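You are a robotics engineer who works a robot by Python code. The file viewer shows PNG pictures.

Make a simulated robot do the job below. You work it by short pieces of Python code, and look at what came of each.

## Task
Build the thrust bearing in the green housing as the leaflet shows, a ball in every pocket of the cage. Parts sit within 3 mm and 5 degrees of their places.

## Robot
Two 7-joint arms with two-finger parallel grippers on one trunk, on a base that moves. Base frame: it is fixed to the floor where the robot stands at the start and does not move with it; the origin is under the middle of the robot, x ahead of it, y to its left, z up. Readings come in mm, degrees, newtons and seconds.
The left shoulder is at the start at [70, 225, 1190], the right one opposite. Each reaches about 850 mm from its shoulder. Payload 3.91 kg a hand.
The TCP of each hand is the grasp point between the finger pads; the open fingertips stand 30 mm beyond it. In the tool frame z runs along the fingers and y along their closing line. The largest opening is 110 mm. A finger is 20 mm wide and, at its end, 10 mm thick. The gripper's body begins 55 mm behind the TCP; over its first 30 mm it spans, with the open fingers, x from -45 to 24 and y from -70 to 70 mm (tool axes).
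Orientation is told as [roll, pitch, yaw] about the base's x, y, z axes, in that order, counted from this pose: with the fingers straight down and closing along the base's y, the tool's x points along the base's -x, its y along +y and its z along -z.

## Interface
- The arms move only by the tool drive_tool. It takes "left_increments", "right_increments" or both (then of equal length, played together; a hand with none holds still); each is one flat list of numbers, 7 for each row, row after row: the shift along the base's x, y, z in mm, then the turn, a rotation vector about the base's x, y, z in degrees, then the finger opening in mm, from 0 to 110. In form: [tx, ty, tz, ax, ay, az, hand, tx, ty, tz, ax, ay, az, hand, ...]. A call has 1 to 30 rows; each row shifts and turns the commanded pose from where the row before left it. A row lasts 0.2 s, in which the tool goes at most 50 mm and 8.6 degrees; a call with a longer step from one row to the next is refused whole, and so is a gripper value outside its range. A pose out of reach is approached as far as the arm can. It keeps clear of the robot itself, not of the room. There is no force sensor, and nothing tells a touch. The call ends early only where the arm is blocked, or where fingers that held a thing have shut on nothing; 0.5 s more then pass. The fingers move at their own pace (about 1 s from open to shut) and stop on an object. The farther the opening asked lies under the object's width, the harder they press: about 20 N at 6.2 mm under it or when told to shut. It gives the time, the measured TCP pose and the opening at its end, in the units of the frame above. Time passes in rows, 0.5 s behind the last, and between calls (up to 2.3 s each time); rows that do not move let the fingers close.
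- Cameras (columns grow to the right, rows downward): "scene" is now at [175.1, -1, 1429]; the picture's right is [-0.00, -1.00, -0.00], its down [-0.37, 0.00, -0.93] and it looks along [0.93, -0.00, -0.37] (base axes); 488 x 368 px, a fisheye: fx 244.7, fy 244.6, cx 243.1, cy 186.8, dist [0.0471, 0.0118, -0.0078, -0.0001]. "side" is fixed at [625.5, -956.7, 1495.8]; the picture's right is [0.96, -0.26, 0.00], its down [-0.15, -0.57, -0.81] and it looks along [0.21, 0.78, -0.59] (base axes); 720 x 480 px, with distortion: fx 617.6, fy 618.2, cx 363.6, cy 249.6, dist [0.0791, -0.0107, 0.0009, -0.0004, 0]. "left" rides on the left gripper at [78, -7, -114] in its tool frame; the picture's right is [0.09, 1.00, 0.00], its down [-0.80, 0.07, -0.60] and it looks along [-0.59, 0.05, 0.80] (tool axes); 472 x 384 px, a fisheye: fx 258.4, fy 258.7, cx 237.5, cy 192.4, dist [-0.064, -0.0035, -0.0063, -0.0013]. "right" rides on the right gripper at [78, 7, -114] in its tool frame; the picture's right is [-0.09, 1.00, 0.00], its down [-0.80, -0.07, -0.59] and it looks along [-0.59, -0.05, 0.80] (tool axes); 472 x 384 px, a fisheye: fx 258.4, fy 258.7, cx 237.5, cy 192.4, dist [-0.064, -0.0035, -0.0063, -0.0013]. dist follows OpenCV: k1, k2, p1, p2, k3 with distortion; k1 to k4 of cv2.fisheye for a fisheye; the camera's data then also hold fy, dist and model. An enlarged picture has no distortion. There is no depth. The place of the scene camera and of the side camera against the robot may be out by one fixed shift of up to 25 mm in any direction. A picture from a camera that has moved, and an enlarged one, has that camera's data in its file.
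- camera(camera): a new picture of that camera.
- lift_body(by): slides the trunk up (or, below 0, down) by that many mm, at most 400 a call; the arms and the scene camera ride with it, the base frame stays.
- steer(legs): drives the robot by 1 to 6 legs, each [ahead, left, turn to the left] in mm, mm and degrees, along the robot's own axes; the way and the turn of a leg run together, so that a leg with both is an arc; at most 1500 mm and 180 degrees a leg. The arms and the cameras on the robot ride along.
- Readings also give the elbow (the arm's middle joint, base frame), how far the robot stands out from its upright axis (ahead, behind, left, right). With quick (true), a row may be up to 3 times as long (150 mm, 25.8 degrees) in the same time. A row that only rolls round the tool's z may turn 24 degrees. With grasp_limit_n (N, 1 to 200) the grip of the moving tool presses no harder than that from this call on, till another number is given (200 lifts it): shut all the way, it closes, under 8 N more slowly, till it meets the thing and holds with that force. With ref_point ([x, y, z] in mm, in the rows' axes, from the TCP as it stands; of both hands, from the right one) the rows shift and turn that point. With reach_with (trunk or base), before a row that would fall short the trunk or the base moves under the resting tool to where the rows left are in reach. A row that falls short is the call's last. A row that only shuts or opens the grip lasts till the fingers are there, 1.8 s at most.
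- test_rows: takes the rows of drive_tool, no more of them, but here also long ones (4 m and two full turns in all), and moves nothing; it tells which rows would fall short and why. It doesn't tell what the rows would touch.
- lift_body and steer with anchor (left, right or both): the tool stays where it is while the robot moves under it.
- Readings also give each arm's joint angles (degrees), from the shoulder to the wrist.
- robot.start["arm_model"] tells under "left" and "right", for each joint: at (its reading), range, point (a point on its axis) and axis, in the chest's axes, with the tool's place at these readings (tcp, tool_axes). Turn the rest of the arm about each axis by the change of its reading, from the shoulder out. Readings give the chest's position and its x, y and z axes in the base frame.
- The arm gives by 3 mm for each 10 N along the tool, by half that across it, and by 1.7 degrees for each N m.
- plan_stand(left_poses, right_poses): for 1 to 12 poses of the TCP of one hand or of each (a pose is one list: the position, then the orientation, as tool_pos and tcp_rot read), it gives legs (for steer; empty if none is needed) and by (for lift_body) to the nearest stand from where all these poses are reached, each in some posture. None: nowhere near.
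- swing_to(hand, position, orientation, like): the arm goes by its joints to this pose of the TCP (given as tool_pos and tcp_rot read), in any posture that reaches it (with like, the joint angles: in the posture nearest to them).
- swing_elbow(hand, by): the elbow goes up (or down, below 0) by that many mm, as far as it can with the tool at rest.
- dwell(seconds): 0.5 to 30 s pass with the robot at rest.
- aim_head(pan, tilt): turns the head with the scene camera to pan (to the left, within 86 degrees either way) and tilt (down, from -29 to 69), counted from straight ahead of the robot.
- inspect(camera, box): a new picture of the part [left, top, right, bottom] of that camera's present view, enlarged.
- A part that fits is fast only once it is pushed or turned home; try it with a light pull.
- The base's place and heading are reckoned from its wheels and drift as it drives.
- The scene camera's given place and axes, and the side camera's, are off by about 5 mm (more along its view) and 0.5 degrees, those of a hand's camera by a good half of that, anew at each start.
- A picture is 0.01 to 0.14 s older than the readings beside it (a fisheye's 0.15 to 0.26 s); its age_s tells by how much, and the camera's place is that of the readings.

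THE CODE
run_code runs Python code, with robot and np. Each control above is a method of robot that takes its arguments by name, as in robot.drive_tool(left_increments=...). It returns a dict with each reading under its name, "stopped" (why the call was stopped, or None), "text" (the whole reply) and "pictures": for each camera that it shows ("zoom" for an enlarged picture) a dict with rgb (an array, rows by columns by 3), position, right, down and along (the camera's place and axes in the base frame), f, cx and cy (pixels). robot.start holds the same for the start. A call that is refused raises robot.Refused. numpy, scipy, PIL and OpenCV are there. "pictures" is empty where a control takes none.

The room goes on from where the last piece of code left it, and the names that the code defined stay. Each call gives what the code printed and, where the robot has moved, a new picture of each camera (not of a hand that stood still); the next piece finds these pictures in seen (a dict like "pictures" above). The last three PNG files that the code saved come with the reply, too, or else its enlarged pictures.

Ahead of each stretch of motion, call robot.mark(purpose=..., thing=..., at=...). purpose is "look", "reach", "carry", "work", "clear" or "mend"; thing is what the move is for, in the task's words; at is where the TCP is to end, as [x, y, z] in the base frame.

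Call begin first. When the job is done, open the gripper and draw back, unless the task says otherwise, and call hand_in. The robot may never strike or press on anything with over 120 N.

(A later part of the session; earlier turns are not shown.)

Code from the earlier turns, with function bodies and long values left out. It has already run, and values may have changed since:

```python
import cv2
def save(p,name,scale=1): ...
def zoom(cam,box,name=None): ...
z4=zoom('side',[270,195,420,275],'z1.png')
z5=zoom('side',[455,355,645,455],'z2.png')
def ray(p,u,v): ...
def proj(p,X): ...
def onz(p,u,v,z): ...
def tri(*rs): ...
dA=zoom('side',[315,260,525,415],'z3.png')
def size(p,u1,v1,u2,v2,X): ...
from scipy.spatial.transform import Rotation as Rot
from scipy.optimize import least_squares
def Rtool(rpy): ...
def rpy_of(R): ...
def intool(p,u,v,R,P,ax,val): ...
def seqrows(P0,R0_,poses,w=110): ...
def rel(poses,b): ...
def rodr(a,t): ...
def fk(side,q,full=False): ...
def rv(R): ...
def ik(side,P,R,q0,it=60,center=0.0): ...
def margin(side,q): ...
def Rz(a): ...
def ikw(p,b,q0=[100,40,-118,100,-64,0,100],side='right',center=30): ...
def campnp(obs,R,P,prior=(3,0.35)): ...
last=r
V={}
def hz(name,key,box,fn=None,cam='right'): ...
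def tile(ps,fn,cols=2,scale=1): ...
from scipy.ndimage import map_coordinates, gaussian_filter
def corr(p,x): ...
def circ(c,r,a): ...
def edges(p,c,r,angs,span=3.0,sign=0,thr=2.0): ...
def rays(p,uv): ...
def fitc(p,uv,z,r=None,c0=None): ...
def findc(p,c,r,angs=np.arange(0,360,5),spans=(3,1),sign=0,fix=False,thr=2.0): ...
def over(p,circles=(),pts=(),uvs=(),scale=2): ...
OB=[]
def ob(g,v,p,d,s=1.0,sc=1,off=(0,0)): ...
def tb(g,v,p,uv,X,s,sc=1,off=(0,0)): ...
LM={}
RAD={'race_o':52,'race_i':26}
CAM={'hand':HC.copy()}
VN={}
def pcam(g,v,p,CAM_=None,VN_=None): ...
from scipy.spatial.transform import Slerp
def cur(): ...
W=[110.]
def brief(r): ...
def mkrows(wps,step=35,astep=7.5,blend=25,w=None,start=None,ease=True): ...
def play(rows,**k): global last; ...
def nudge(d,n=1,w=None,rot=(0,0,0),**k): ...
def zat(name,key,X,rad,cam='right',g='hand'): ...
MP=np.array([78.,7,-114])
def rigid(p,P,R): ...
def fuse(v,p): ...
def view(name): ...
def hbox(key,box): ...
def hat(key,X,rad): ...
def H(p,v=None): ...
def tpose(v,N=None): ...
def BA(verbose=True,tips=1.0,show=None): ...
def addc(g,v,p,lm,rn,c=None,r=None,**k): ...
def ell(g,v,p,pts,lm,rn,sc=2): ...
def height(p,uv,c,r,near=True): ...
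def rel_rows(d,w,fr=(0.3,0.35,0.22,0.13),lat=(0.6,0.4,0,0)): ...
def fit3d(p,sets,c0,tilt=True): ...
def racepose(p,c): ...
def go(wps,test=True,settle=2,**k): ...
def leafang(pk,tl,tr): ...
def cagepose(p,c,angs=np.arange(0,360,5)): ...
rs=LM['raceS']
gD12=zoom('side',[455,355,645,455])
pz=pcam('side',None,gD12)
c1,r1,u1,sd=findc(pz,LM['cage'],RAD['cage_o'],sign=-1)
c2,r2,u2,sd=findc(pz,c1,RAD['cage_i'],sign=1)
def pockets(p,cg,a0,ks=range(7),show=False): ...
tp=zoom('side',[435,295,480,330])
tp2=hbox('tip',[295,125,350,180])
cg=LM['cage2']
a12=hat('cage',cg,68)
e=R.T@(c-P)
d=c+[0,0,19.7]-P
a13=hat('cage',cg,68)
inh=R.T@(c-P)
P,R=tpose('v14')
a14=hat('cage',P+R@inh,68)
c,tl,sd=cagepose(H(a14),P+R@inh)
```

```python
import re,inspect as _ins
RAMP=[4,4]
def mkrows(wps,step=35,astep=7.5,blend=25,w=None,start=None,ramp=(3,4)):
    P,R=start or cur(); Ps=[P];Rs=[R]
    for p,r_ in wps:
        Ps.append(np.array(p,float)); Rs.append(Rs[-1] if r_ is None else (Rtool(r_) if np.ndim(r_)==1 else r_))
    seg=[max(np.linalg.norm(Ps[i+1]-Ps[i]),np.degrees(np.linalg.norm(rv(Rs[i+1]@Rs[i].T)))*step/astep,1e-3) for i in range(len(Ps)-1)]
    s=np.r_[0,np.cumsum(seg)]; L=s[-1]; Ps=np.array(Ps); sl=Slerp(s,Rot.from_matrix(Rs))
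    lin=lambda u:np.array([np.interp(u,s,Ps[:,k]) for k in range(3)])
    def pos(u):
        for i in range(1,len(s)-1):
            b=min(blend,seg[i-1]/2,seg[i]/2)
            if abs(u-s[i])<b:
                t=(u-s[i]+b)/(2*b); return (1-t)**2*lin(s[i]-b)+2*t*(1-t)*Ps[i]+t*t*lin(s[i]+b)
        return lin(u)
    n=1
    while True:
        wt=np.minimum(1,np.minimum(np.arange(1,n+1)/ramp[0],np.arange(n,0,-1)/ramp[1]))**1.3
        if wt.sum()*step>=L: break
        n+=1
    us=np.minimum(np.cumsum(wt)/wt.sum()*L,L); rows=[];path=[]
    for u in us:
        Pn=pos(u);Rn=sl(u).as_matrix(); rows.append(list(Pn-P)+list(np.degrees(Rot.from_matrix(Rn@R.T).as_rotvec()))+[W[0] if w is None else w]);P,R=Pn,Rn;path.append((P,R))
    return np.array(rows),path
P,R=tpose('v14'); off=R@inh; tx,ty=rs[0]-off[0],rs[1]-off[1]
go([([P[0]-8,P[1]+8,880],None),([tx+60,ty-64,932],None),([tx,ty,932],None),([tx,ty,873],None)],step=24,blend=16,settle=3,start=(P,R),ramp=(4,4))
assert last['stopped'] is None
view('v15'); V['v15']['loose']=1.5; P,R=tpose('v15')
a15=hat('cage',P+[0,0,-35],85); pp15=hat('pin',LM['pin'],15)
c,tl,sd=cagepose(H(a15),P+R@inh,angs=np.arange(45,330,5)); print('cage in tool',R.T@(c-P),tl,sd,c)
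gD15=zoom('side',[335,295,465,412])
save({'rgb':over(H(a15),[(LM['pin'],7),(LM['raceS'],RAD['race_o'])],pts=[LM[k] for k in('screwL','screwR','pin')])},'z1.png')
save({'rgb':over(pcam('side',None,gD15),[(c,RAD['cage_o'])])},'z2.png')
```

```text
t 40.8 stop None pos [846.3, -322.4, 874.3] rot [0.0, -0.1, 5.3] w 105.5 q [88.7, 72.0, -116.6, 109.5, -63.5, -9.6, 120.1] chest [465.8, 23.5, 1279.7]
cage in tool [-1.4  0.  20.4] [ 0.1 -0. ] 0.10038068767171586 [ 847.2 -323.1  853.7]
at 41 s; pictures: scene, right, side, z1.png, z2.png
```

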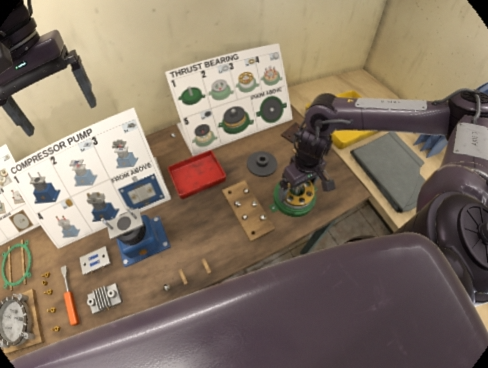

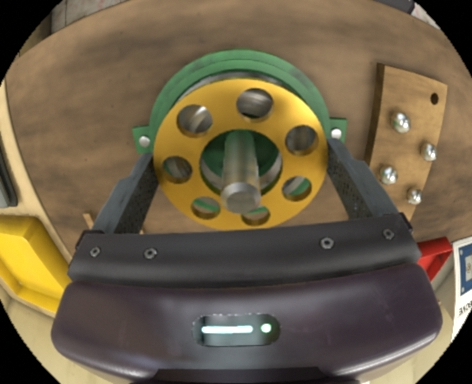

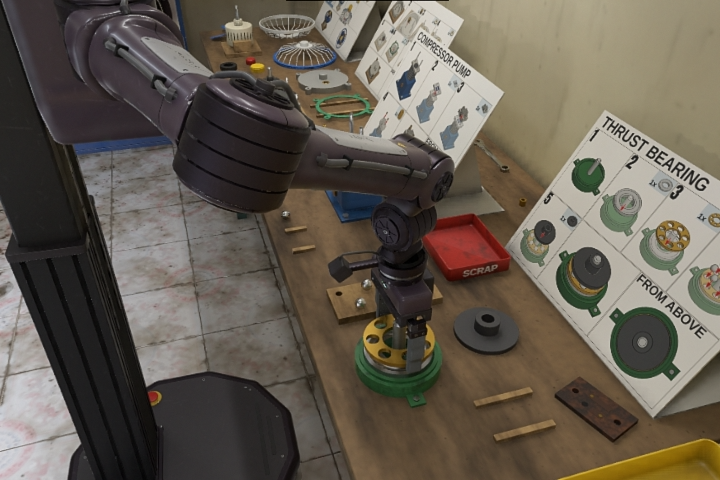

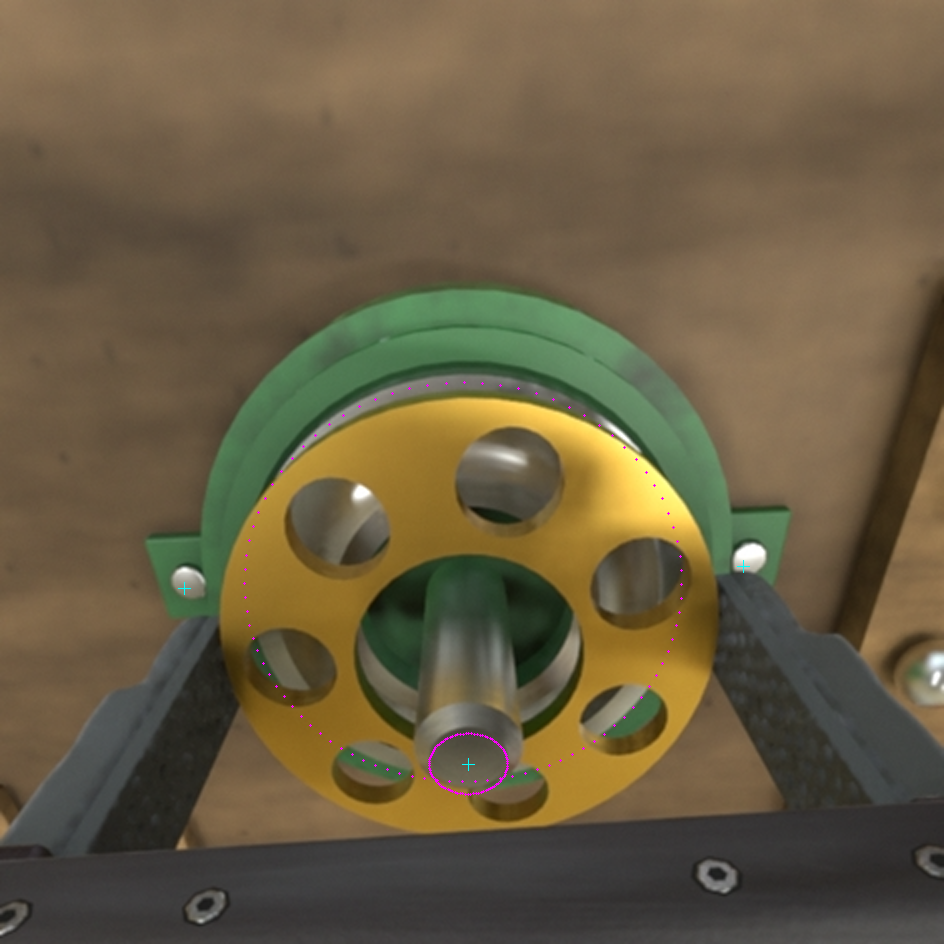

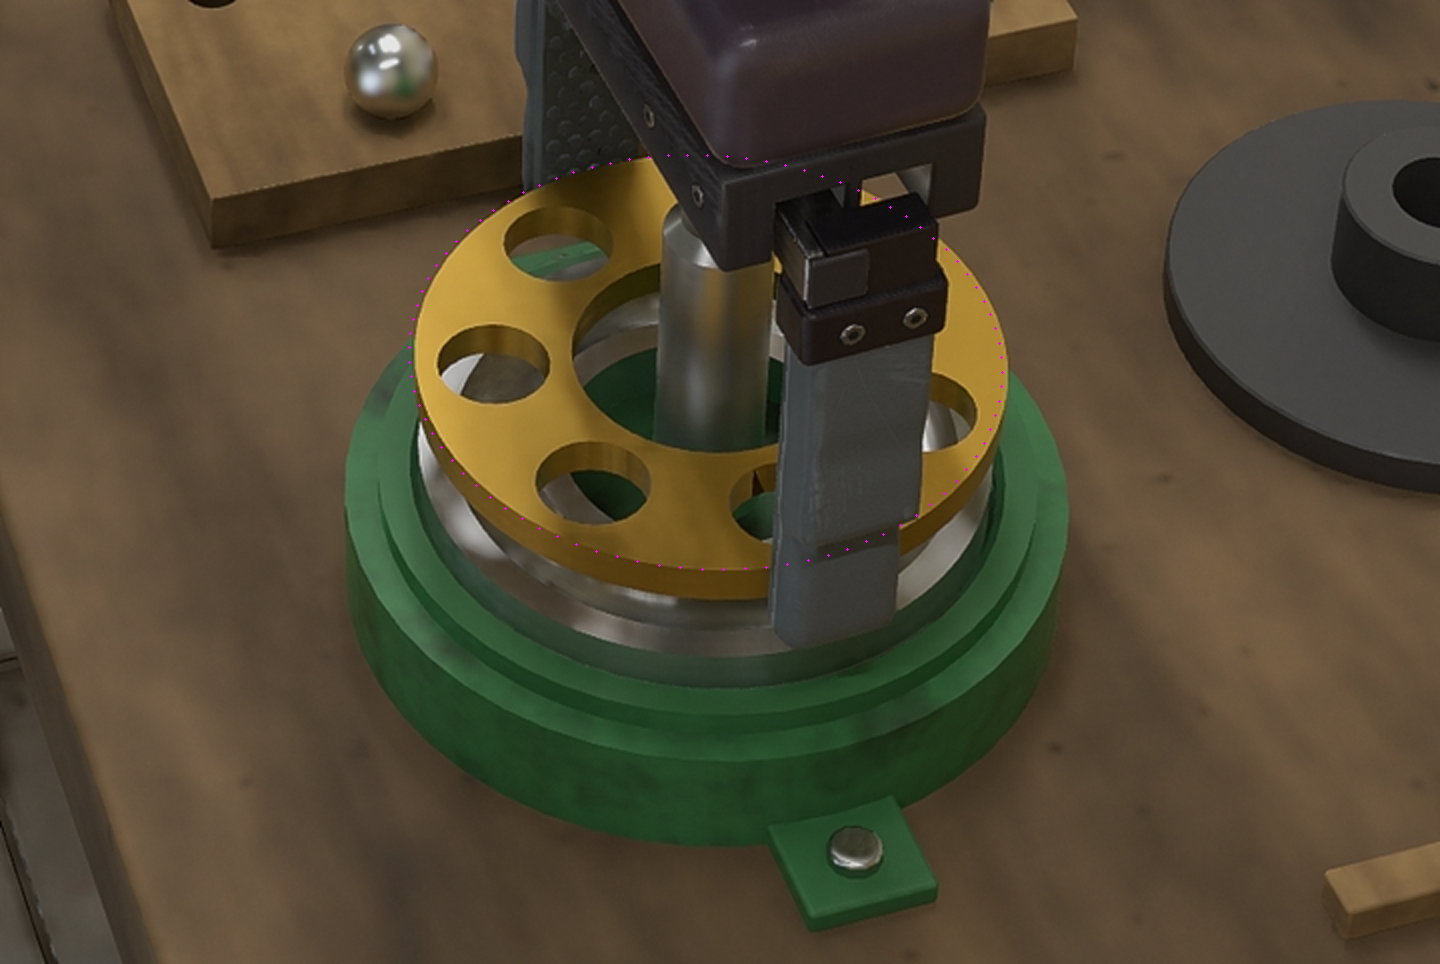

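```python
BR=9.3
def findball(p,c,r=None,spans=(2.5,0.8),angs=np.arange(0,360,6),thr=0.8,fix=False):
    """silhouette fit; returns centre pixel, direction, radius at the distance of c, points"""
    r=r or BR; o=np.array(p['position']); w=np.array(c,float)-o; D=np.linalg.norm(w); n=w/D
    im=gaussian_filter(p['rgb'].astype(float),(1,1,0))
    for sp in spans:
        e1=np.array(p['right'])-n*(n@p['right']); e1/=np.linalg.norm(e1); e2=np.cross(n,e1); rr=np.linspace(r-sp,r+sp,int(sp*24)+1); U=[]
        for a in np.radians(angs):
            uv=proj(p,o+n*D+np.outer(rr,np.cos(a)*e1+np.sin(a)*e2))
            if uv.min()<2 or uv[:,0].max()>im.shape[1]-3 or uv[:,1].max()>im.shape[0]-3: continue
            v=np.stack([map_coordinates(im[...,k],[uv[:,1],uv[:,0]],order=1) for k in range(3)],1); ds=np.linalg.norm(uv[1]-uv[0])
            s=np.linalg.norm(np.gradient(np.log(gaussian_filter(v,(max(.5/ds,.5),0))+15),axis=0),axis=1)/ds*60; i=int(np.argmax(s))
            if s[i]>thr and 0<i<len(rr)-1: U.append(uv[i])
        U=np.array(U); _,d=rays(p,U); xy=np.stack([d@e1,d@e2],1)*D
        best=None; rng=np.random.default_rng(0)
        for gx in np.arange(-sp,sp+.01,0.15):
            for gy in np.arange(-sp,sp+.01,0.15):
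                sc=np.exp(-((np.hypot(xy[:,0]-gx,xy[:,1]-gy)-r)/0.25)**2).sum()
                if best is None or sc>best[0]: best=(sc,gx,gy)
        f=lambda x:np.hypot(xy[:,0]-x[0],xy[:,1]-x[1])-(r if fix else x[2])
        s=least_squares(f,[best[1],best[2],r],loss='cauchy',f_scale=0.08); ok=np.abs(f(s.x))<0.25
        n=n*D+s.x[0]*e1+s.x[1]*e2; n/=np.linalg.norm(n); r=r if fix else s.x[2]
    return proj(p,o+n*D)[0],n,r,U[ok]
def addb(g,v,p,k,**kw):
    uv,n,r,U=findball(pcam(g,v,p),LM[k],**kw); print(g,k,uv-proj(pcam(g,v,p),LM[k])[0],round(r,2),len(U))
    OB[:]=[o for o in OB if not(o[0]==g and o[1]==v and o[4]==k)]; OB.append((g,v,p,uv[None],k,1.0)); return over(pcam(g,v,p),uvs=[U],scale=1)
ob('hand','v15',a15,{'screwR':(187,583),'screwL':(750,558)},sc=2)
addc('hand','v15',pp15,'pin','pin_t',angs=np.arange(100,270,5),spans=(1.6,0.4),thr=1,sign=1,fix=True)
addc('hand','v15',a15,'cage15','cage_o',c=c,sign=0,angs=np.arange(45,330,5),spans=(1,.5)); addc('hand','v15',a15,'cage15','cage_i',c=c,sign=1,angs=np.arange(45,330,5),spans=(1,.5))
addc('side',None,gD15,'cage15','cage_o',c=c,sign=0,angs=np.r_[np.arange(100,260,5),np.arange(-55,30,5)],spans=(1.5,.5))
addc('hand','v15',a15,'raceS','race_o',c=LM['raceS']-[1.5,0,0],sign=-1,angs=np.arange(140,232,3),spans=(1,.5),fix=True)
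BA(False)
ims=[]
for k in('b1','b2','b4','b5'): ims.append(addb('hand','v15',hat(k,LM[k],16),k))
rD=zoom('side',[345,262,430,318])
ims.append(addb('side',None,rD,'b1')[:472,:472])
for k in('b2','b3','b4','b5'): addb('side',None,dA,k,spans=(1.2,0.8))
addb('side',None,z4,'b6',spans=(1.2,0.8))
BA(show=['raceS','cage15','rim','pin','b1','b2','b3','b4','b5','b6','b7','h1','h2','c1'])
tile(ims,'z1.png',3)
P,R=tpose('v15'); print(R.T@(LM['cage15']-P), pockets(H(a15,'v15'),LM['cage15'],15.3,ks=range(1,7))[0])
```

```text
pin pin_t [ 847.2 -323.4  886.8] 7.05 30 0.08
cage15 cage_o [ 847.2 -323.1  853.7] 52.84 57 0.05
cage15 cage_i [ 847.2 -323.1  853.7] 24.74 55 0.06
cage15 cage_o [ 848.1 -323.5  853.7] 52.93 47 0.06
raceS race_o [ 846.2 -323.5  832.4] 51.92 31 0.04
hand b1 [-9.   6.8] 9.47 60
hand b2 [-5.   2.6] 9.42 52
hand b4 [-2.9  4.6] 9.49 55
hand b5 [-0.6  2.7] 9.45 53
side b1 [3.6 1.5] 9.4 48
side b2 [ 1.  -0.5] 9.13 44
side b3 [-0.5  1.3] 9.18 39
side b4 [ 0.9 -1. ] 8.98 45
side b5 [-0.7  1.5] 8.97 38
side b6 [ 1.2 -0.4] 8.84 49
  big scene1 None screwR 1.64
  circ side None rim_o 0.03 0.19
  circ side None race_o -0.06 0.21
  circ side None cage_o 0.11 0.29
  tip side v2s [0.3 0.3 0.4]
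  tip side v3s [-0.2 -0.4 -0.3]
  tip side v8 [ 0.3  0.4 -0.1]
hand [-1.54 -1.51  4.53  0.01 -0.1   0.11] +- [0.27 0.24 0.36 0.06 0.07 0.07]
scene0 [  1.63  -2.75 -16.17   0.01   0.41  -0.18] +- [2.88 2.29 1.73 0.13 0.15 0.11]
scene1 [  9.53   6.88 -13.1    0.52   0.36   0.09] +- [2.99 2.93 1.22 0.23 0.23 0.09]
side [-2.88  0.5   1.32  0.18 -0.17 -0.41] +- [1.44 1.16 1.69 0.06 0.07 0.06]
v1 [-0.01 -0.29  0.29  0.   -0.02  0.  ] [903.47 -14.92 959.46] read [-0.87  0.82  0.64] cam [ 0.83 -0.64  0.18]
v15 [-0.34  0.87  0.49 -0.03 -0.03 -0.07] [ 846.83 -323.7   874.31] read [-0.53  1.3  -0.01] cam [-1.59 -0.44 -0.32]
v2 [ 0.42  0.58 -0.91  0.05 -0.17  0.01] [913.1    4.23 867.01] read [ 0.5  -0.33 -1.31] cam [-0.35  0.64 -0.7 ]
v3 [ 0.28  1.25 -1.75  0.05  0.02  0.01] [914.35   5.82 835.54] read [ 0.05 -0.12 -2.14] cam [ 0.64  0.08 -2.03]
v4 [-0.01 -0.18  0.08  0.01  0.    0.  ] [914.57   5.49 833.61] read [-0.27  0.01  0.09] cam [0.36 0.2  0.27]
v5 [-0.17 -0.27 -0.3  -0.1   0.03  0.03] [ 850.57 -319.65  880.99] read [-0.37  1.05 -0.69] cam [ 0.43 -0.63  0.24]
v6 [-0.19  0.38  0.32 -0.01  0.03 -0.01] [ 847.62 -323.19  857.09] read [-0.02 -0.11  0.51] cam [-0.77 -0.58 -0.46]
v7 [1.05 0.83 0.43 0.05 0.02 0.01] [ 847.92 -323.41  856.75] read [ 0.68 -0.39 -0.35] cam [ 0.17 -2.22  0.2 ]
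v8 [-0.61 -0.46 -1.06  0.03 -0.   -0.01] [ 975.11 -457.45  854.29] read [ 1.39  1.95 -0.39] cam [ 0.75 -0.7  -0.67]
raceS [ 847.4 -324.   832.2] +- [0.4 0.4 0.5]
cage15 [ 848.3 -323.5  853.9] +- [0.4 0.4 0.5]
rim [ 847.9 -324.1  826.3] +- [0.4 0.4 0.5]
pin [ 848.  -323.7  887.2] +- [0.4 0.4 0.5]
b1 [ 822.2 -196.9  820. ] +- [0.4 0.5 0.6]
b2 [ 871.8 -194.8  820.5] +- [0.4 0.5 0.6]
b3 [ 921.2 -192.8  820.3] +- [0.6 0.6 0.8]
b4 [ 844.9 -151.9  820.1] +- [0.4 0.6 0.6]
b5 [ 894.5 -149.9  820.4] +- [0.4 0.5 0.5]
b6 [747.4 123.6 808.5] +- [0.5 0.8 0.6]
b7 [1260.1  -51.5  812. ] +- [3.9 0.8 2.2]
h1 [ 795.1 -153.9  812.6] +- [0.6 0.6 0.8]
h2 [ 944.4 -147.3  812.9] +- [0.5 0.5 0.7]
c1 [ 780.  -216.3  812.5] +- [0.6 0.6 0.8]
{'cage_i': 24.77, 'cage_o': 52.85, 'pin_t': 7.0, 'race_i': 25.79, 'race_o': 51.96, 'rim_i': 53.96, 'rim_o': 59.8}
[-1.4  0.1 20.4] 15.2045803196132
at 41 s; pictures: z1.png
```

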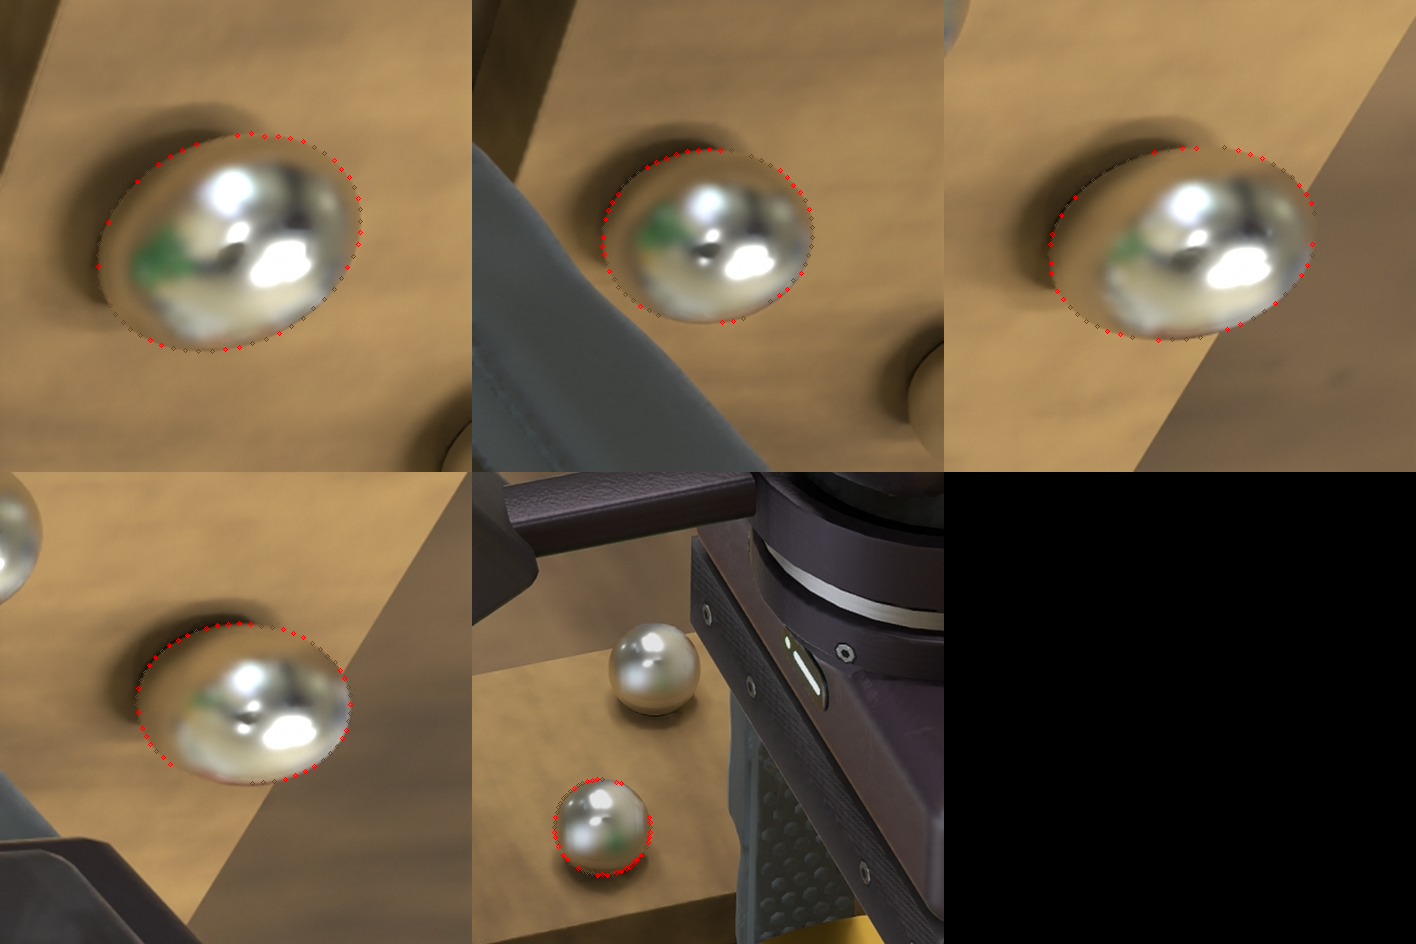

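```python
BR=9.42
def locate(v,balls=(),pin=True,rim=True,extra=(),extraP=(),verbose=True):
    """pose-only fit of view v against known landmarks"""
    P,R=tpose(v); cam=P+R@MP; a0=np.degrees(np.arctan2(*(cam-LM['pin'])[1::-1])); pics={}
    for k in balls: pics[k]=hat(k,LM[k],17)
    if pin: pics['pin']=hat('pin',LM['pin'],15)
    if rim: pics['rim']=hat('rim',LM['rim']+np.r_[20*np.cos(np.radians(a0)),20*np.sin(np.radians(a0)),0],58)
    x=np.zeros(6)
    for it in range(2):
        Pt=list(extraP);Cs=list(extra); VN[v]=x
        for k in balls:
            uv,n,r,U=findball(H(pics[k],v),LM[k],spans=((3,0.7) if it==0 else (0.8,)),fix=True); Pt.append((pics[k],uv[None],LM[k]))
        if pin:
            _,_,u,_=findc(H(pics['pin'],v),LM['pin'],RAD['pin_t'],angs=a0+np.arange(-85,86,5),spans=((2,0.5) if it==0 else (0.6,)),thr=0.7,fix=True); Cs.append((pics['pin'],u,LM['pin'],RAD['pin_t']))
        if rim and it==1:
            _,_,u,_=findc(H(pics['rim'],v),LM['rim'],RAD['rim_i'],angs=a0+np.arange(-45,46,3),spans=(1.2,0.5),sign=1,thr=0.7,fix=True); Cs.append((pics['rim'],u,LM['rim'],RAD['rim_i']))
        def res(x):
            out=[]; y=CAM['hand']+x
            for p,uv,X in Pt:
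                o,d=rays(corr(p,y),uv); w=X-o; n=np.linalg.norm(w); out.append((w/n-d[0])*n/0.25)
            for p,uv,c,r in Cs:
                o,d=rays(corr(p,y),uv); X=o+d*((c[2]-o[2])/d[:,2])[:,None]; out.append((np.hypot(*(X-c)[:,:2].T)-r)/0.1*np.sqrt(4/len(uv)))
            return np.concatenate(out+[x/np.array([1,1,1,.08,.08,.08])])
        s=least_squares(res,x,loss='soft_l1',f_scale=1.5); x=s.x
    VN[v]=x
    if verbose:
        with np.printoptions(precision=2): print('locate',v,x,'cost',round(s.cost,1),tpose(v)[0])
    return tpose(v)
d=np.r_[(LM['raceS']-LM['cage15'])[:2],-10.8]
play(rel_rows(d,0,fr=(0.25,0.4,0.25,0.1,0,0,0),lat=(0.7,0.3,0,0,0,0,0)))
view('v16'); P,R=locate('v16',balls=('b1','b4'))
a16=hat('cage',P+[0,0,-30],75)
c,tl,sd=cagepose(H(a16,'v16'),P+R@inh,angs=np.arange(55,315,5)); print('cage in tool',R.T@(c-P),tl,sd,'cage-race',c-LM['raceS'])
gD16=zoom('side',[335,295,465,412]); print(findc(pcam('side',None,gD16),c,RAD['cage_o'],angs=np.r_[np.arange(120,260,5),np.arange(-55,20,5)],spans=(1.5,.5),fix=True)[0]-LM['raceS'])
save({'rgb':over(H(a16,'v16'),[(LM['pin'],7),(LM['rim'],RAD['rim_i']),(LM['rim'],RAD['rim_o'])],pts=[LM[k] for k in('screwL','screwR')])},'z1.png')
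```

```text
t 42.3 stop None pos [845.3, -323.3, 863.1] rot [0.0, 0.0, 5.2] w 105.5 q [87.1, 71.2, -117.0, 108.4, -61.6, -10.1, 119.5] chest [466.0, 23.5, 1279.7]
locate v16 [ 0.26 -0.07 -0.26 -0.   -0.04 -0.12] cost 4.5 [ 845.12 -323.91  863.14]
cage in tool [-1.4  0.1 20.4] [0. 0.] 0.060490788394966015 cage-race [-0.9  0.3 10.6]
[-0.5  0.1 10.6]
at 42 s; pictures: scene, right, side, z1.png
```

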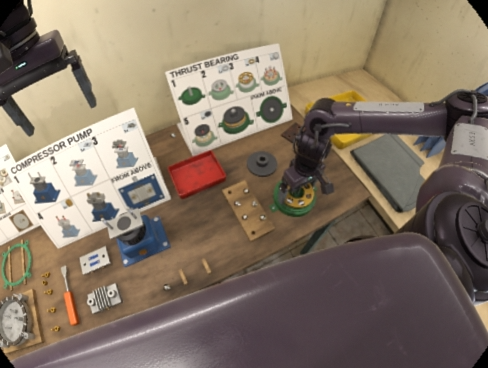

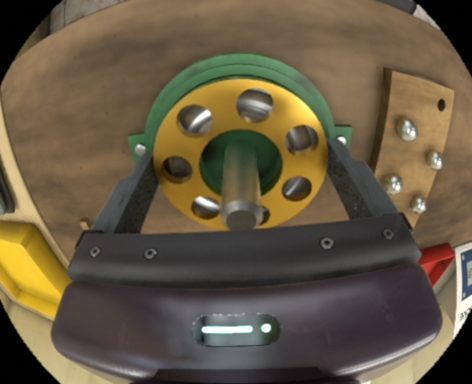

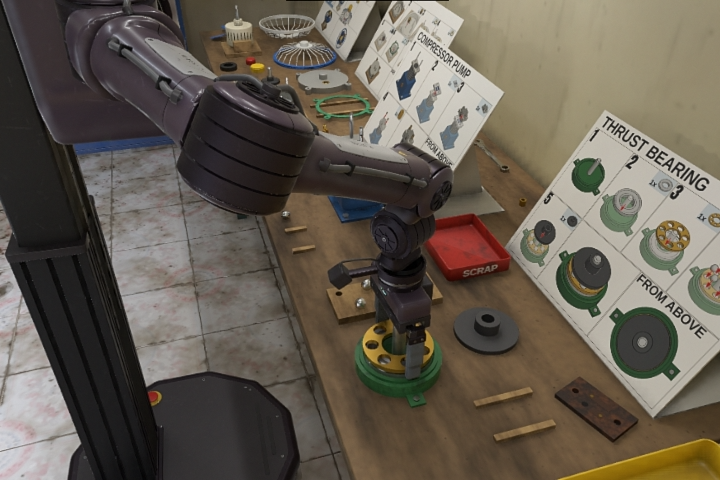

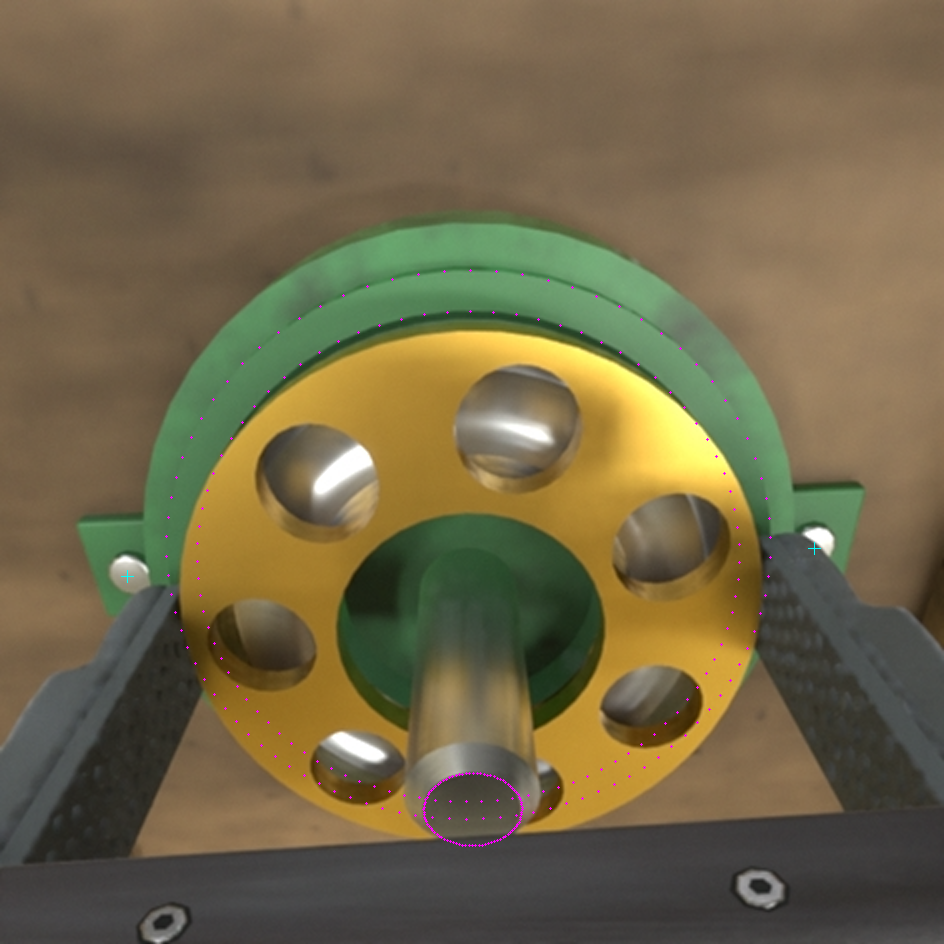

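```python
play([[1.1,-0.25,-0.8,0,0,0,0],[0,0,-2.2,0,0,0,0],[0,0,-1.4,0,0,0,0],[0]*7,[0]*7])
view('v17'); P,R=locate('v17',balls=('b1','b4'))
a17=hat('cage',P+[0,0,-30],75)
c,tl,sd=cagepose(H(a17,'v17'),P+R@inh,angs=np.arange(55,315,5)); e=c-LM['raceS']; print('cage in tool',R.T@(c-P),tl,sd,'cage-race',e)
assert np.hypot(*e[:2])<0.9 and e[2]<7.3
robot.mark(purpose='clear',thing='cage',at=[846.,-324,925.])
play([[0,0,0,0,0,0,110]]*2)
view('v18'); P,R=locate('v18',balls=('b1','b4'))
a18=hat('cage',P+[0,0,-30],75)
c,tl,sd=cagepose(H(a18,'v18'),P+R@inh,angs=np.arange(55,315,5)); e=c-LM['raceS']; print('cage in tool',R.T@(c-P),tl,sd,'cage-race',e)
save(a18,'z1.png',2); gD18=zoom('side',[335,295,465,412]); save(gD18,'z2.png',2)
```

```text
t 43.4 stop None pos [847.4, -323.6, 860.0] rot [0.0, 0.0, 5.2] w 105.5 q [86.5, 70.7, -117.0, 107.5, -61.1, -10.0, 119.2] chest [465.5, 23.8, 1279.8]
locate v17 [ 0.2   0.08 -0.11 -0.01 -0.05 -0.05] cost 2.6 [ 846.85 -324.41  859.64]
cage in tool [-1.5  0.1 20.4] [0. 0.] 0.058716297491046836 cage-race [ 0.9 -0.2  7.1]
t 44.4 stop None pos [846.5, -323.3, 858.8] rot [0.0, 0.0, 5.2] w 109.7 q [86.4, 70.6, -117.0, 107.4, -60.9, -10.0, 119.2] chest [465.6, 23.8, 1279.7]
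locate v18 [-0.13  0.62  0.67 -0.02 -0.02 -0.07] cost 3.0 [ 847.7  -323.95  858.56]
cage in tool [-0.7 -0.3 19.1] [0.  0.1] 0.058465917831226955 cage-race [ 1.  -0.2  7.3]
at 44 s; pictures: scene, right, side, z1.png, z2.png
```

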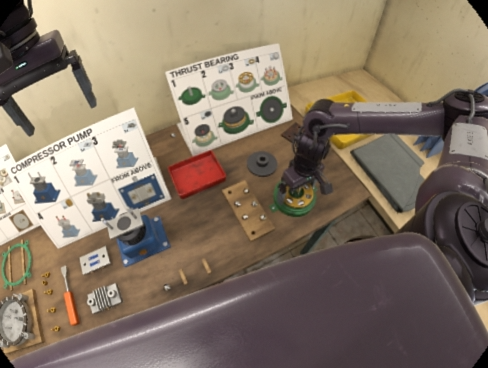

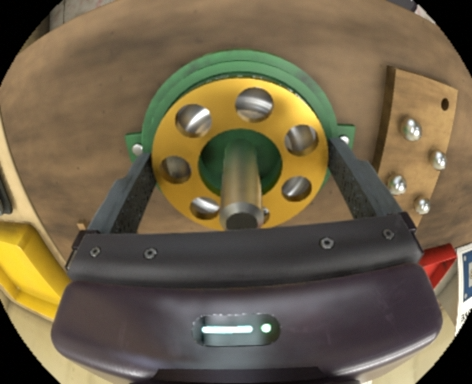

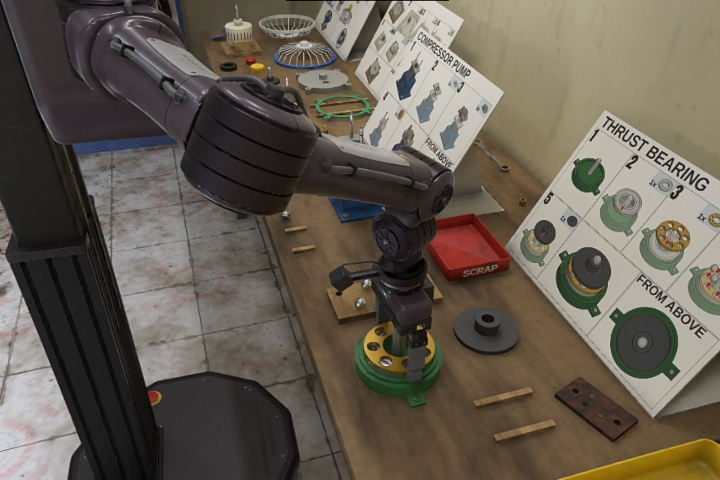

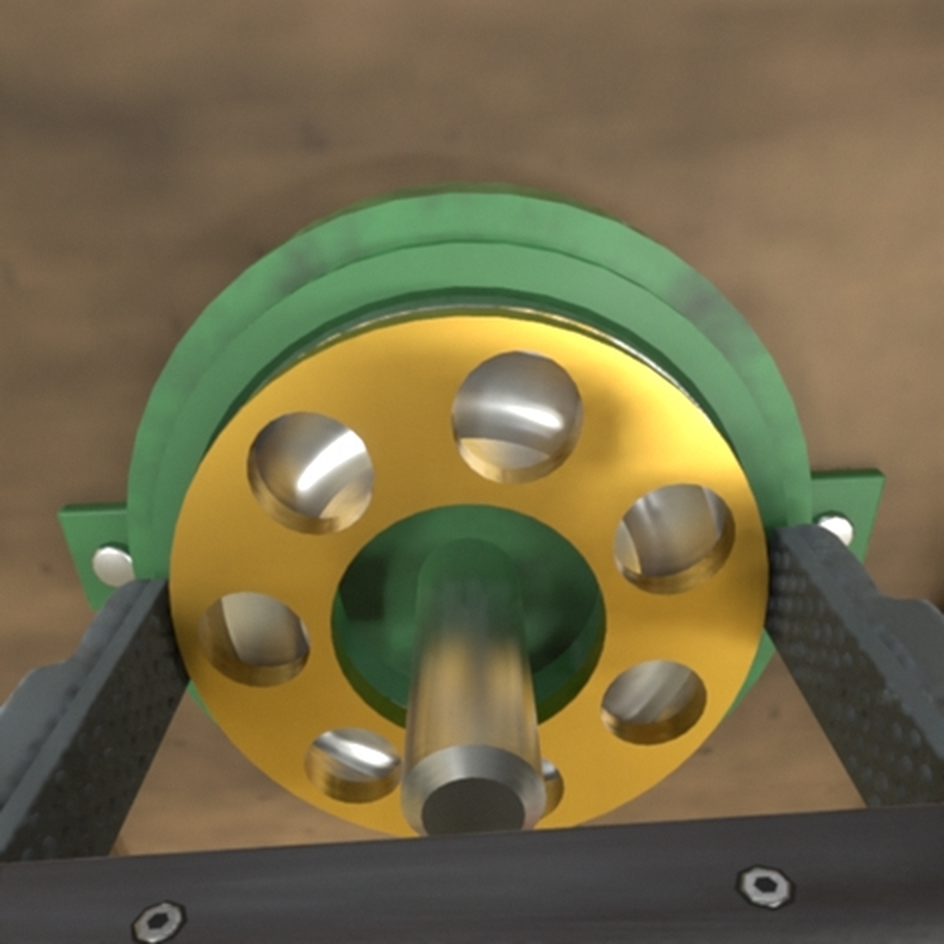

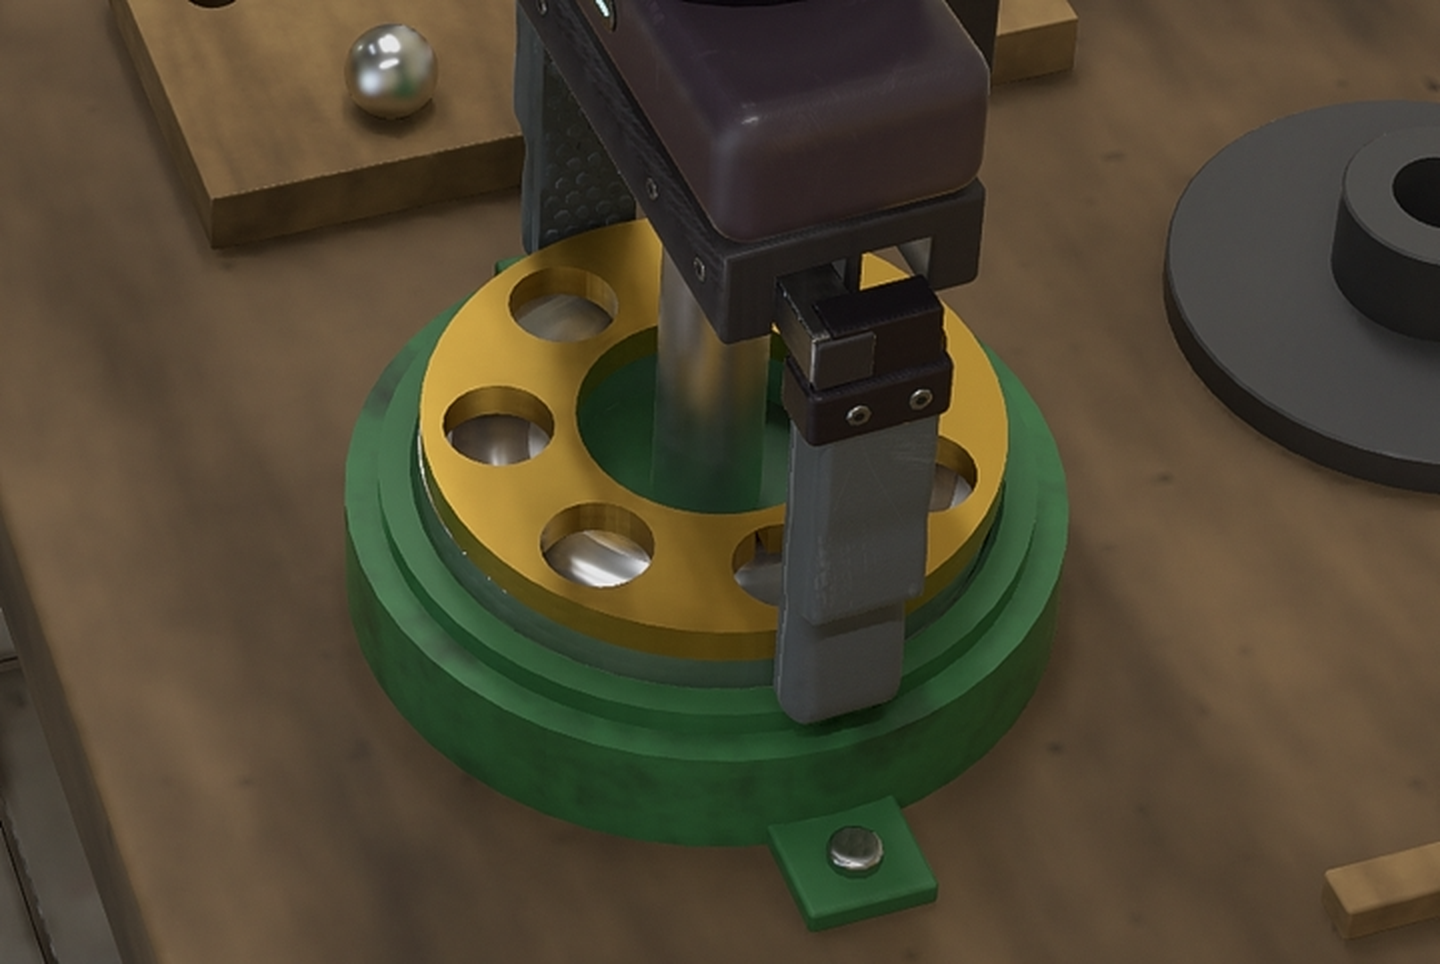

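```python
CG=[c.copy(),15.2]; print(CG)
PLACED={}   # pocket index -> ball centre
RACK=['b1','b2','b3','b4','b5']
def pocket(k): return circ(CG[0],38.85,np.array([CG[1]+k*360/7]))[0]
def boxdist(X,lo,hi): return np.linalg.norm(np.maximum(0,np.maximum(lo-X,X-hi)),axis=1)
def clear(P,R,w,skip=(),ball=None):
    """least gap of the fingers (and held ball) to shaft and balls"""
    B=[]
    for s in(1,-1):
        for (t,z0,z1,hx) in((10.3,0,30,10),(16,-30,1,10.5),(19,-55,-30,13)):
            y=sorted([s*w/2,s*(w/2+t)]); B.append((np.array([-hx,y[0],z0]),np.array([hx,y[1],z1])))
    B.append((np.array([-45,-70,-110]),np.array([30,70,-55])))
    S=[(LM['pin']-[0,0,h],10) for h in np.arange(6,50,3)]+[(b,BR) for b in PLACED.values()]+[(LM[k],BR) for k in RACK if k not in skip]
    X=(np.array([s[0] for s in S])-P)@R; r=np.array([s[1] for s in S])
    m=min((boxdist(X,*b)-r).min() for b in B)
    if ball is not None: m=min(m,(np.linalg.norm(X-ball,axis=1)-r-BR).min())
    return m
def pathclear(rows,start,skip=(),ball=None,wheld=None):
    P,R=start; out=[]; wp=[W[0]]*5
    for r_ in rows:
        wp.append(r_[6]); m=1e9
        for k in range(3):
            P=P+r_[:3]/3; R=cv2.Rodrigues(np.radians(r_[3:6]/3))[0]@R
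            for w in ([wheld] if wheld else np.linspace(min(wp[-7:]),max(wp[-7:]),6 if min(wp[-7:])<max(wp[-7:]) else 1)): m=min(m,clear(P,R,w,skip,ball))
        out.append(m)
    return np.array(out)
def pad(rows,n): return np.vstack([rows]+[[0,0,0,0,0,0,rows[-1][6]]]*n)
def tested(rows):
    t=robot.test_rows(right_increments=[float(x) for x in np.array(rows).ravel()])['text']; assert 'every row' in t,t; return rows
GZ=23.4   # ball centre along the tool z
P,R=tpose('v18'); b=LM['b1']
rows,path=mkrows([([P[0],P[1],934],None),([b[0],b[1],934],[0,0,20]),(b+[0,0,GZ+7],None)],step=38,blend=22,start=(P,R),ramp=(2.5,4))
for i,(p,_) in enumerate(path): rows[i,6]=34 if p[1]>-300 else 110
rows=pad(rows,2); cl=pathclear(rows,(P,R)); print(cl, np.array([p for p,_ in path]))
assert cl.min()>5
robot.mark(purpose='reach',thing='ball',at=[float(x) for x in b+[0,0,GZ]])
play(tested(rows))
view('p1'); P,R=locate('p1',balls=('b1','b4','b2'),rim=False,pin=True)
e=R.T@(b-P); print('ball in tool',e)
z=hat('ball',b,35); save({'rgb':over(H(z,'p1'),pts=[b]+[P+R@[x,y*(last['right_width']/2+.85),30] for x in(10,-10) for y in(1,-1)])},'z1.png')
uv,n,r_,U=findball(H(V['p1']['pics']['b1'],'p1'),b); print(r_,len(U))
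```

```text
[array([ 848.5, -324.2,  839.5]), 15.2]
[25.8 41.5 43.   8.2 12.8 15.5 37.2 37.9 17.   8.7  7.6  7.6  7.6] [[ 847.7 -324.   869.1]
 [ 847.7 -324.   895.1]
 [ 847.  -320.4  926.2]
 [ 841.7 -294.   934. ]
 [ 834.8 -259.9  934. ]
 [ 828.  -225.9  934. ]
 [ 822.8 -200.   925.6]
 [ 822.2 -196.9  894.1]
 [ 822.2 -196.9  870.2]
 [ 822.2 -196.9  856.1]
 [ 822.2 -196.9  850.4]]
t 47.1 stop None pos [820.3, -197.1, 850.4] rot [-0.2, -0.1, 19.8] w 33.7 q [82.8, 53.7, -116.5, 115.5, -61.9, -17.7, 128.5] chest [466.6, 23.2, 1280.1]
locate p1 [-0.07  0.8  -0.81  0.02  0.   -0.07] cost 7.4 [ 820.32 -196.69  850.73]
ball in tool [-1.6 -0.7 30.8]
9.381557568725233 44
at 47 s; pictures: scene, right, side, z1.png
```

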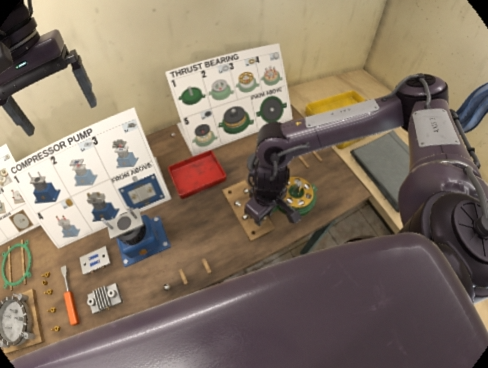

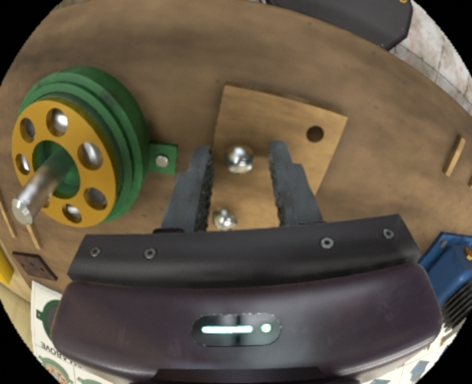

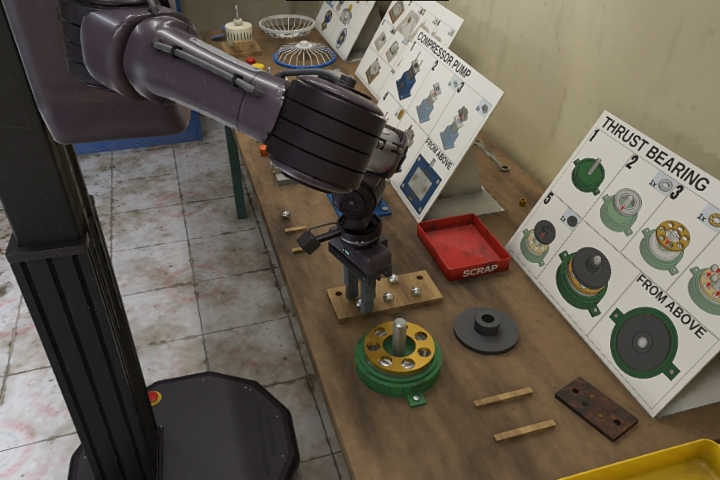

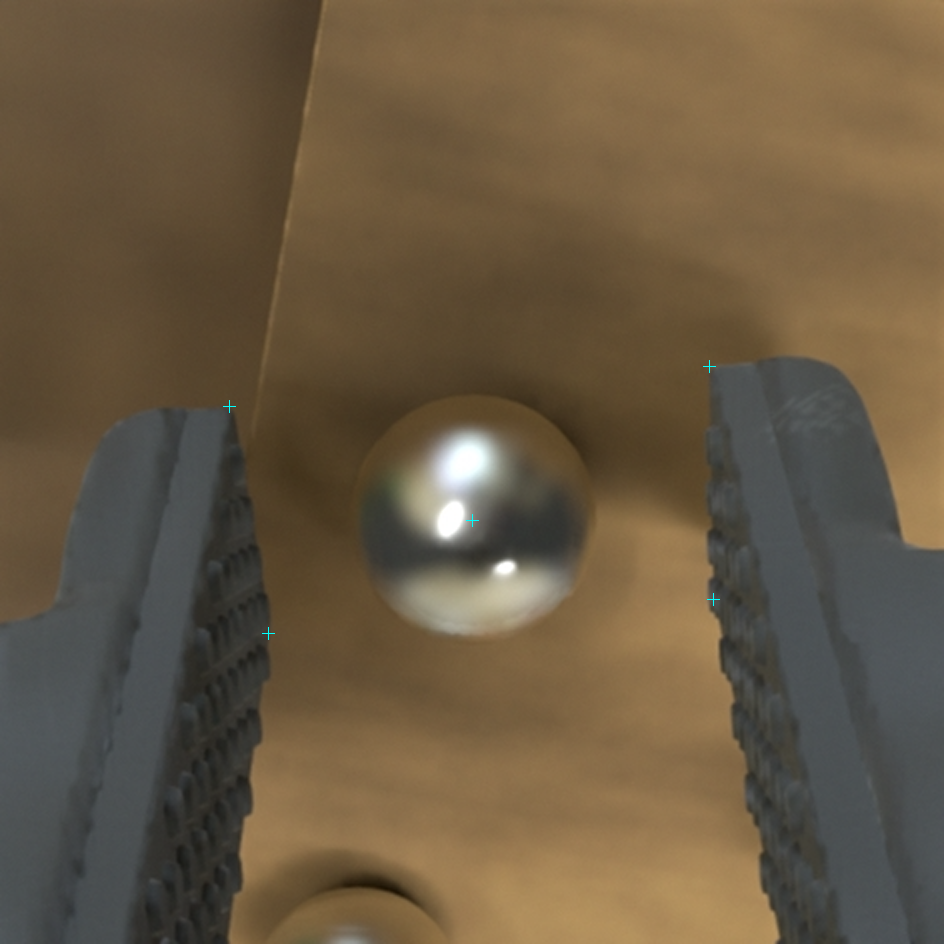

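```python
def visible(X,r,v):
    P,R=tpose(v); w=V[v]['w']; p=H(V[v]['full'],v); uv=proj(p,X)[0]
    if not(14<uv[0]<458 and 14<uv[1]<370) or np.hypot(uv[0]-237,uv[1]-192)>240: return False
    o=R.T@(p['position']-P); x=R.T@(np.array(X)-P); t=np.linspace(0.15,1,120); pts=o+np.outer(t,x-o)
    B=[(np.array([-45,-72,-85]),np.array([24,72,-54]))]
    for s in(1,-1):
        for (th,z0,z1,hx) in((10.3,0,30,10),(16,-30,1,10.5),(19,-55,-30,13)):
            y=sorted([s*w/2,s*(w/2+th)]); B.append((np.array([-hx,y[0],z0]),np.array([hx,y[1],z1])))
    return all((boxdist(pts,*b_)-r*t).min()>0 for b_ in B)
def loc(v,**k):
    VN.pop(v,None); bs=[b_ for b_ in RACK if visible(LM[b_],8,v)]
    P,R=tpose(v); cam=P+R@MP; near=np.hypot(*(cam-LM['pin'])[:2])<90
    print(' using',bs,visible(LM['pin'],3,v)); return locate(v,balls=bs,pin=visible(LM['pin'],3,v),rim=False,**k)
def heldball(v,guess,fn=None):
    P,R=tpose(v); z=hat('held',P+R@guess,24); p=H(z,v)
    uv,n,r_,U=findball(p,P+R@guess,angs=np.r_[np.arange(25,156,4),np.arange(205,336,4)],spans=(2.5,0.7))
    o=R.T@(p['position']-P); n=R.T@n; D=np.linalg.norm(guess-o); e=o+n*D
    print(' held ball',e,'r',round(r_,2),'n',len(U),'by size',o+n*D*BR/r_)
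    if fn: save({'rgb':over(p,uvs=[U])},fn)
    return e
P,R=loc('p1'); print('ball in tool',R.T@(b-P))
zc=hat('cage',CG[0],58); gC=zoom('side',[340,312,460,412])
c1=findc(H(zc,'p1'),CG[0],RAD['cage_i'],sign=1,fix=True,spans=(1.5,.5))[0]; c2=findc(pcam('side',None,gC),CG[0],RAD['cage_i'],sign=1,fix=True,spans=(1.5,.5))[0]; print(c1,c2)
d=b+[0,0,GZ]-P; print(d)
play(rel_rows(d,34,fr=(0.4,0.45,0.15,0),lat=(0.7,0.3,0,0))+[[0,0,0,0,0,0,0]]*3)
RACK.remove('b1')
view('g1'); P,R=loc('g1'); g=R.T@(b-P); print('ball in tool by landmarks',g); g[1]=0
hb=heldball('g1',g)
assert 16<last['right_width']<20
robot.mark(purpose='carry',thing='ball',at=[float(x) for x in pocket(3)+[0,0,31]])
play([[0,0,z,0,0,0,0] for z in (1.5,3,2.5,0)])
view('l1'); hb2=heldball('l1',hb,'z1.png')
```

```text
using ['b1'] True
locate p1 [-0.17  0.88 -0.71 -0.01 -0.01 -0.01] cost 2.3 [ 820.52 -196.76  850.73]
ball in tool [-1.5 -0.5 30.8]
[ 848.4 -323.8  839.5] [ 848.7 -324.7  839.5]
[ 1.7 -0.1 -7.4]
t 49.1 stop None pos [821.2, -194.6, 844.3] rot [-0.1, -0.1, 19.8] w 17.4 q [81.9, 53.0, -116.5, 114.3, -61.1, -17.7, 127.9] chest [466.3, 23.4, 1280.1]
 using [] False
locate g1 [0. 0. 0. 0. 0. 0.] cost 0.0 [ 820.62 -195.4   844.18]
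ball in tool by landmarks [-0.9 -1.9 24.2]
 held ball [-0.4  0.1 24.5] r 9.52 n 64 by size [ 0.4  0.1 23.1]
t 50.0 stop None pos [822.1, -194.9, 850.7] rot [-0.1, -0.1, 19.8] w 17.4 q [82.6, 53.5, -116.1, 115.0, -62.1, -17.4, 128.4] chest [466.5, 23.2, 1280.1]
 held ball [-0.4  0.1 24.5] r 9.58 n 62 by size [ 0.8  0.2 22.3]
at 50 s; pictures: scene, right, side, z1.png
```

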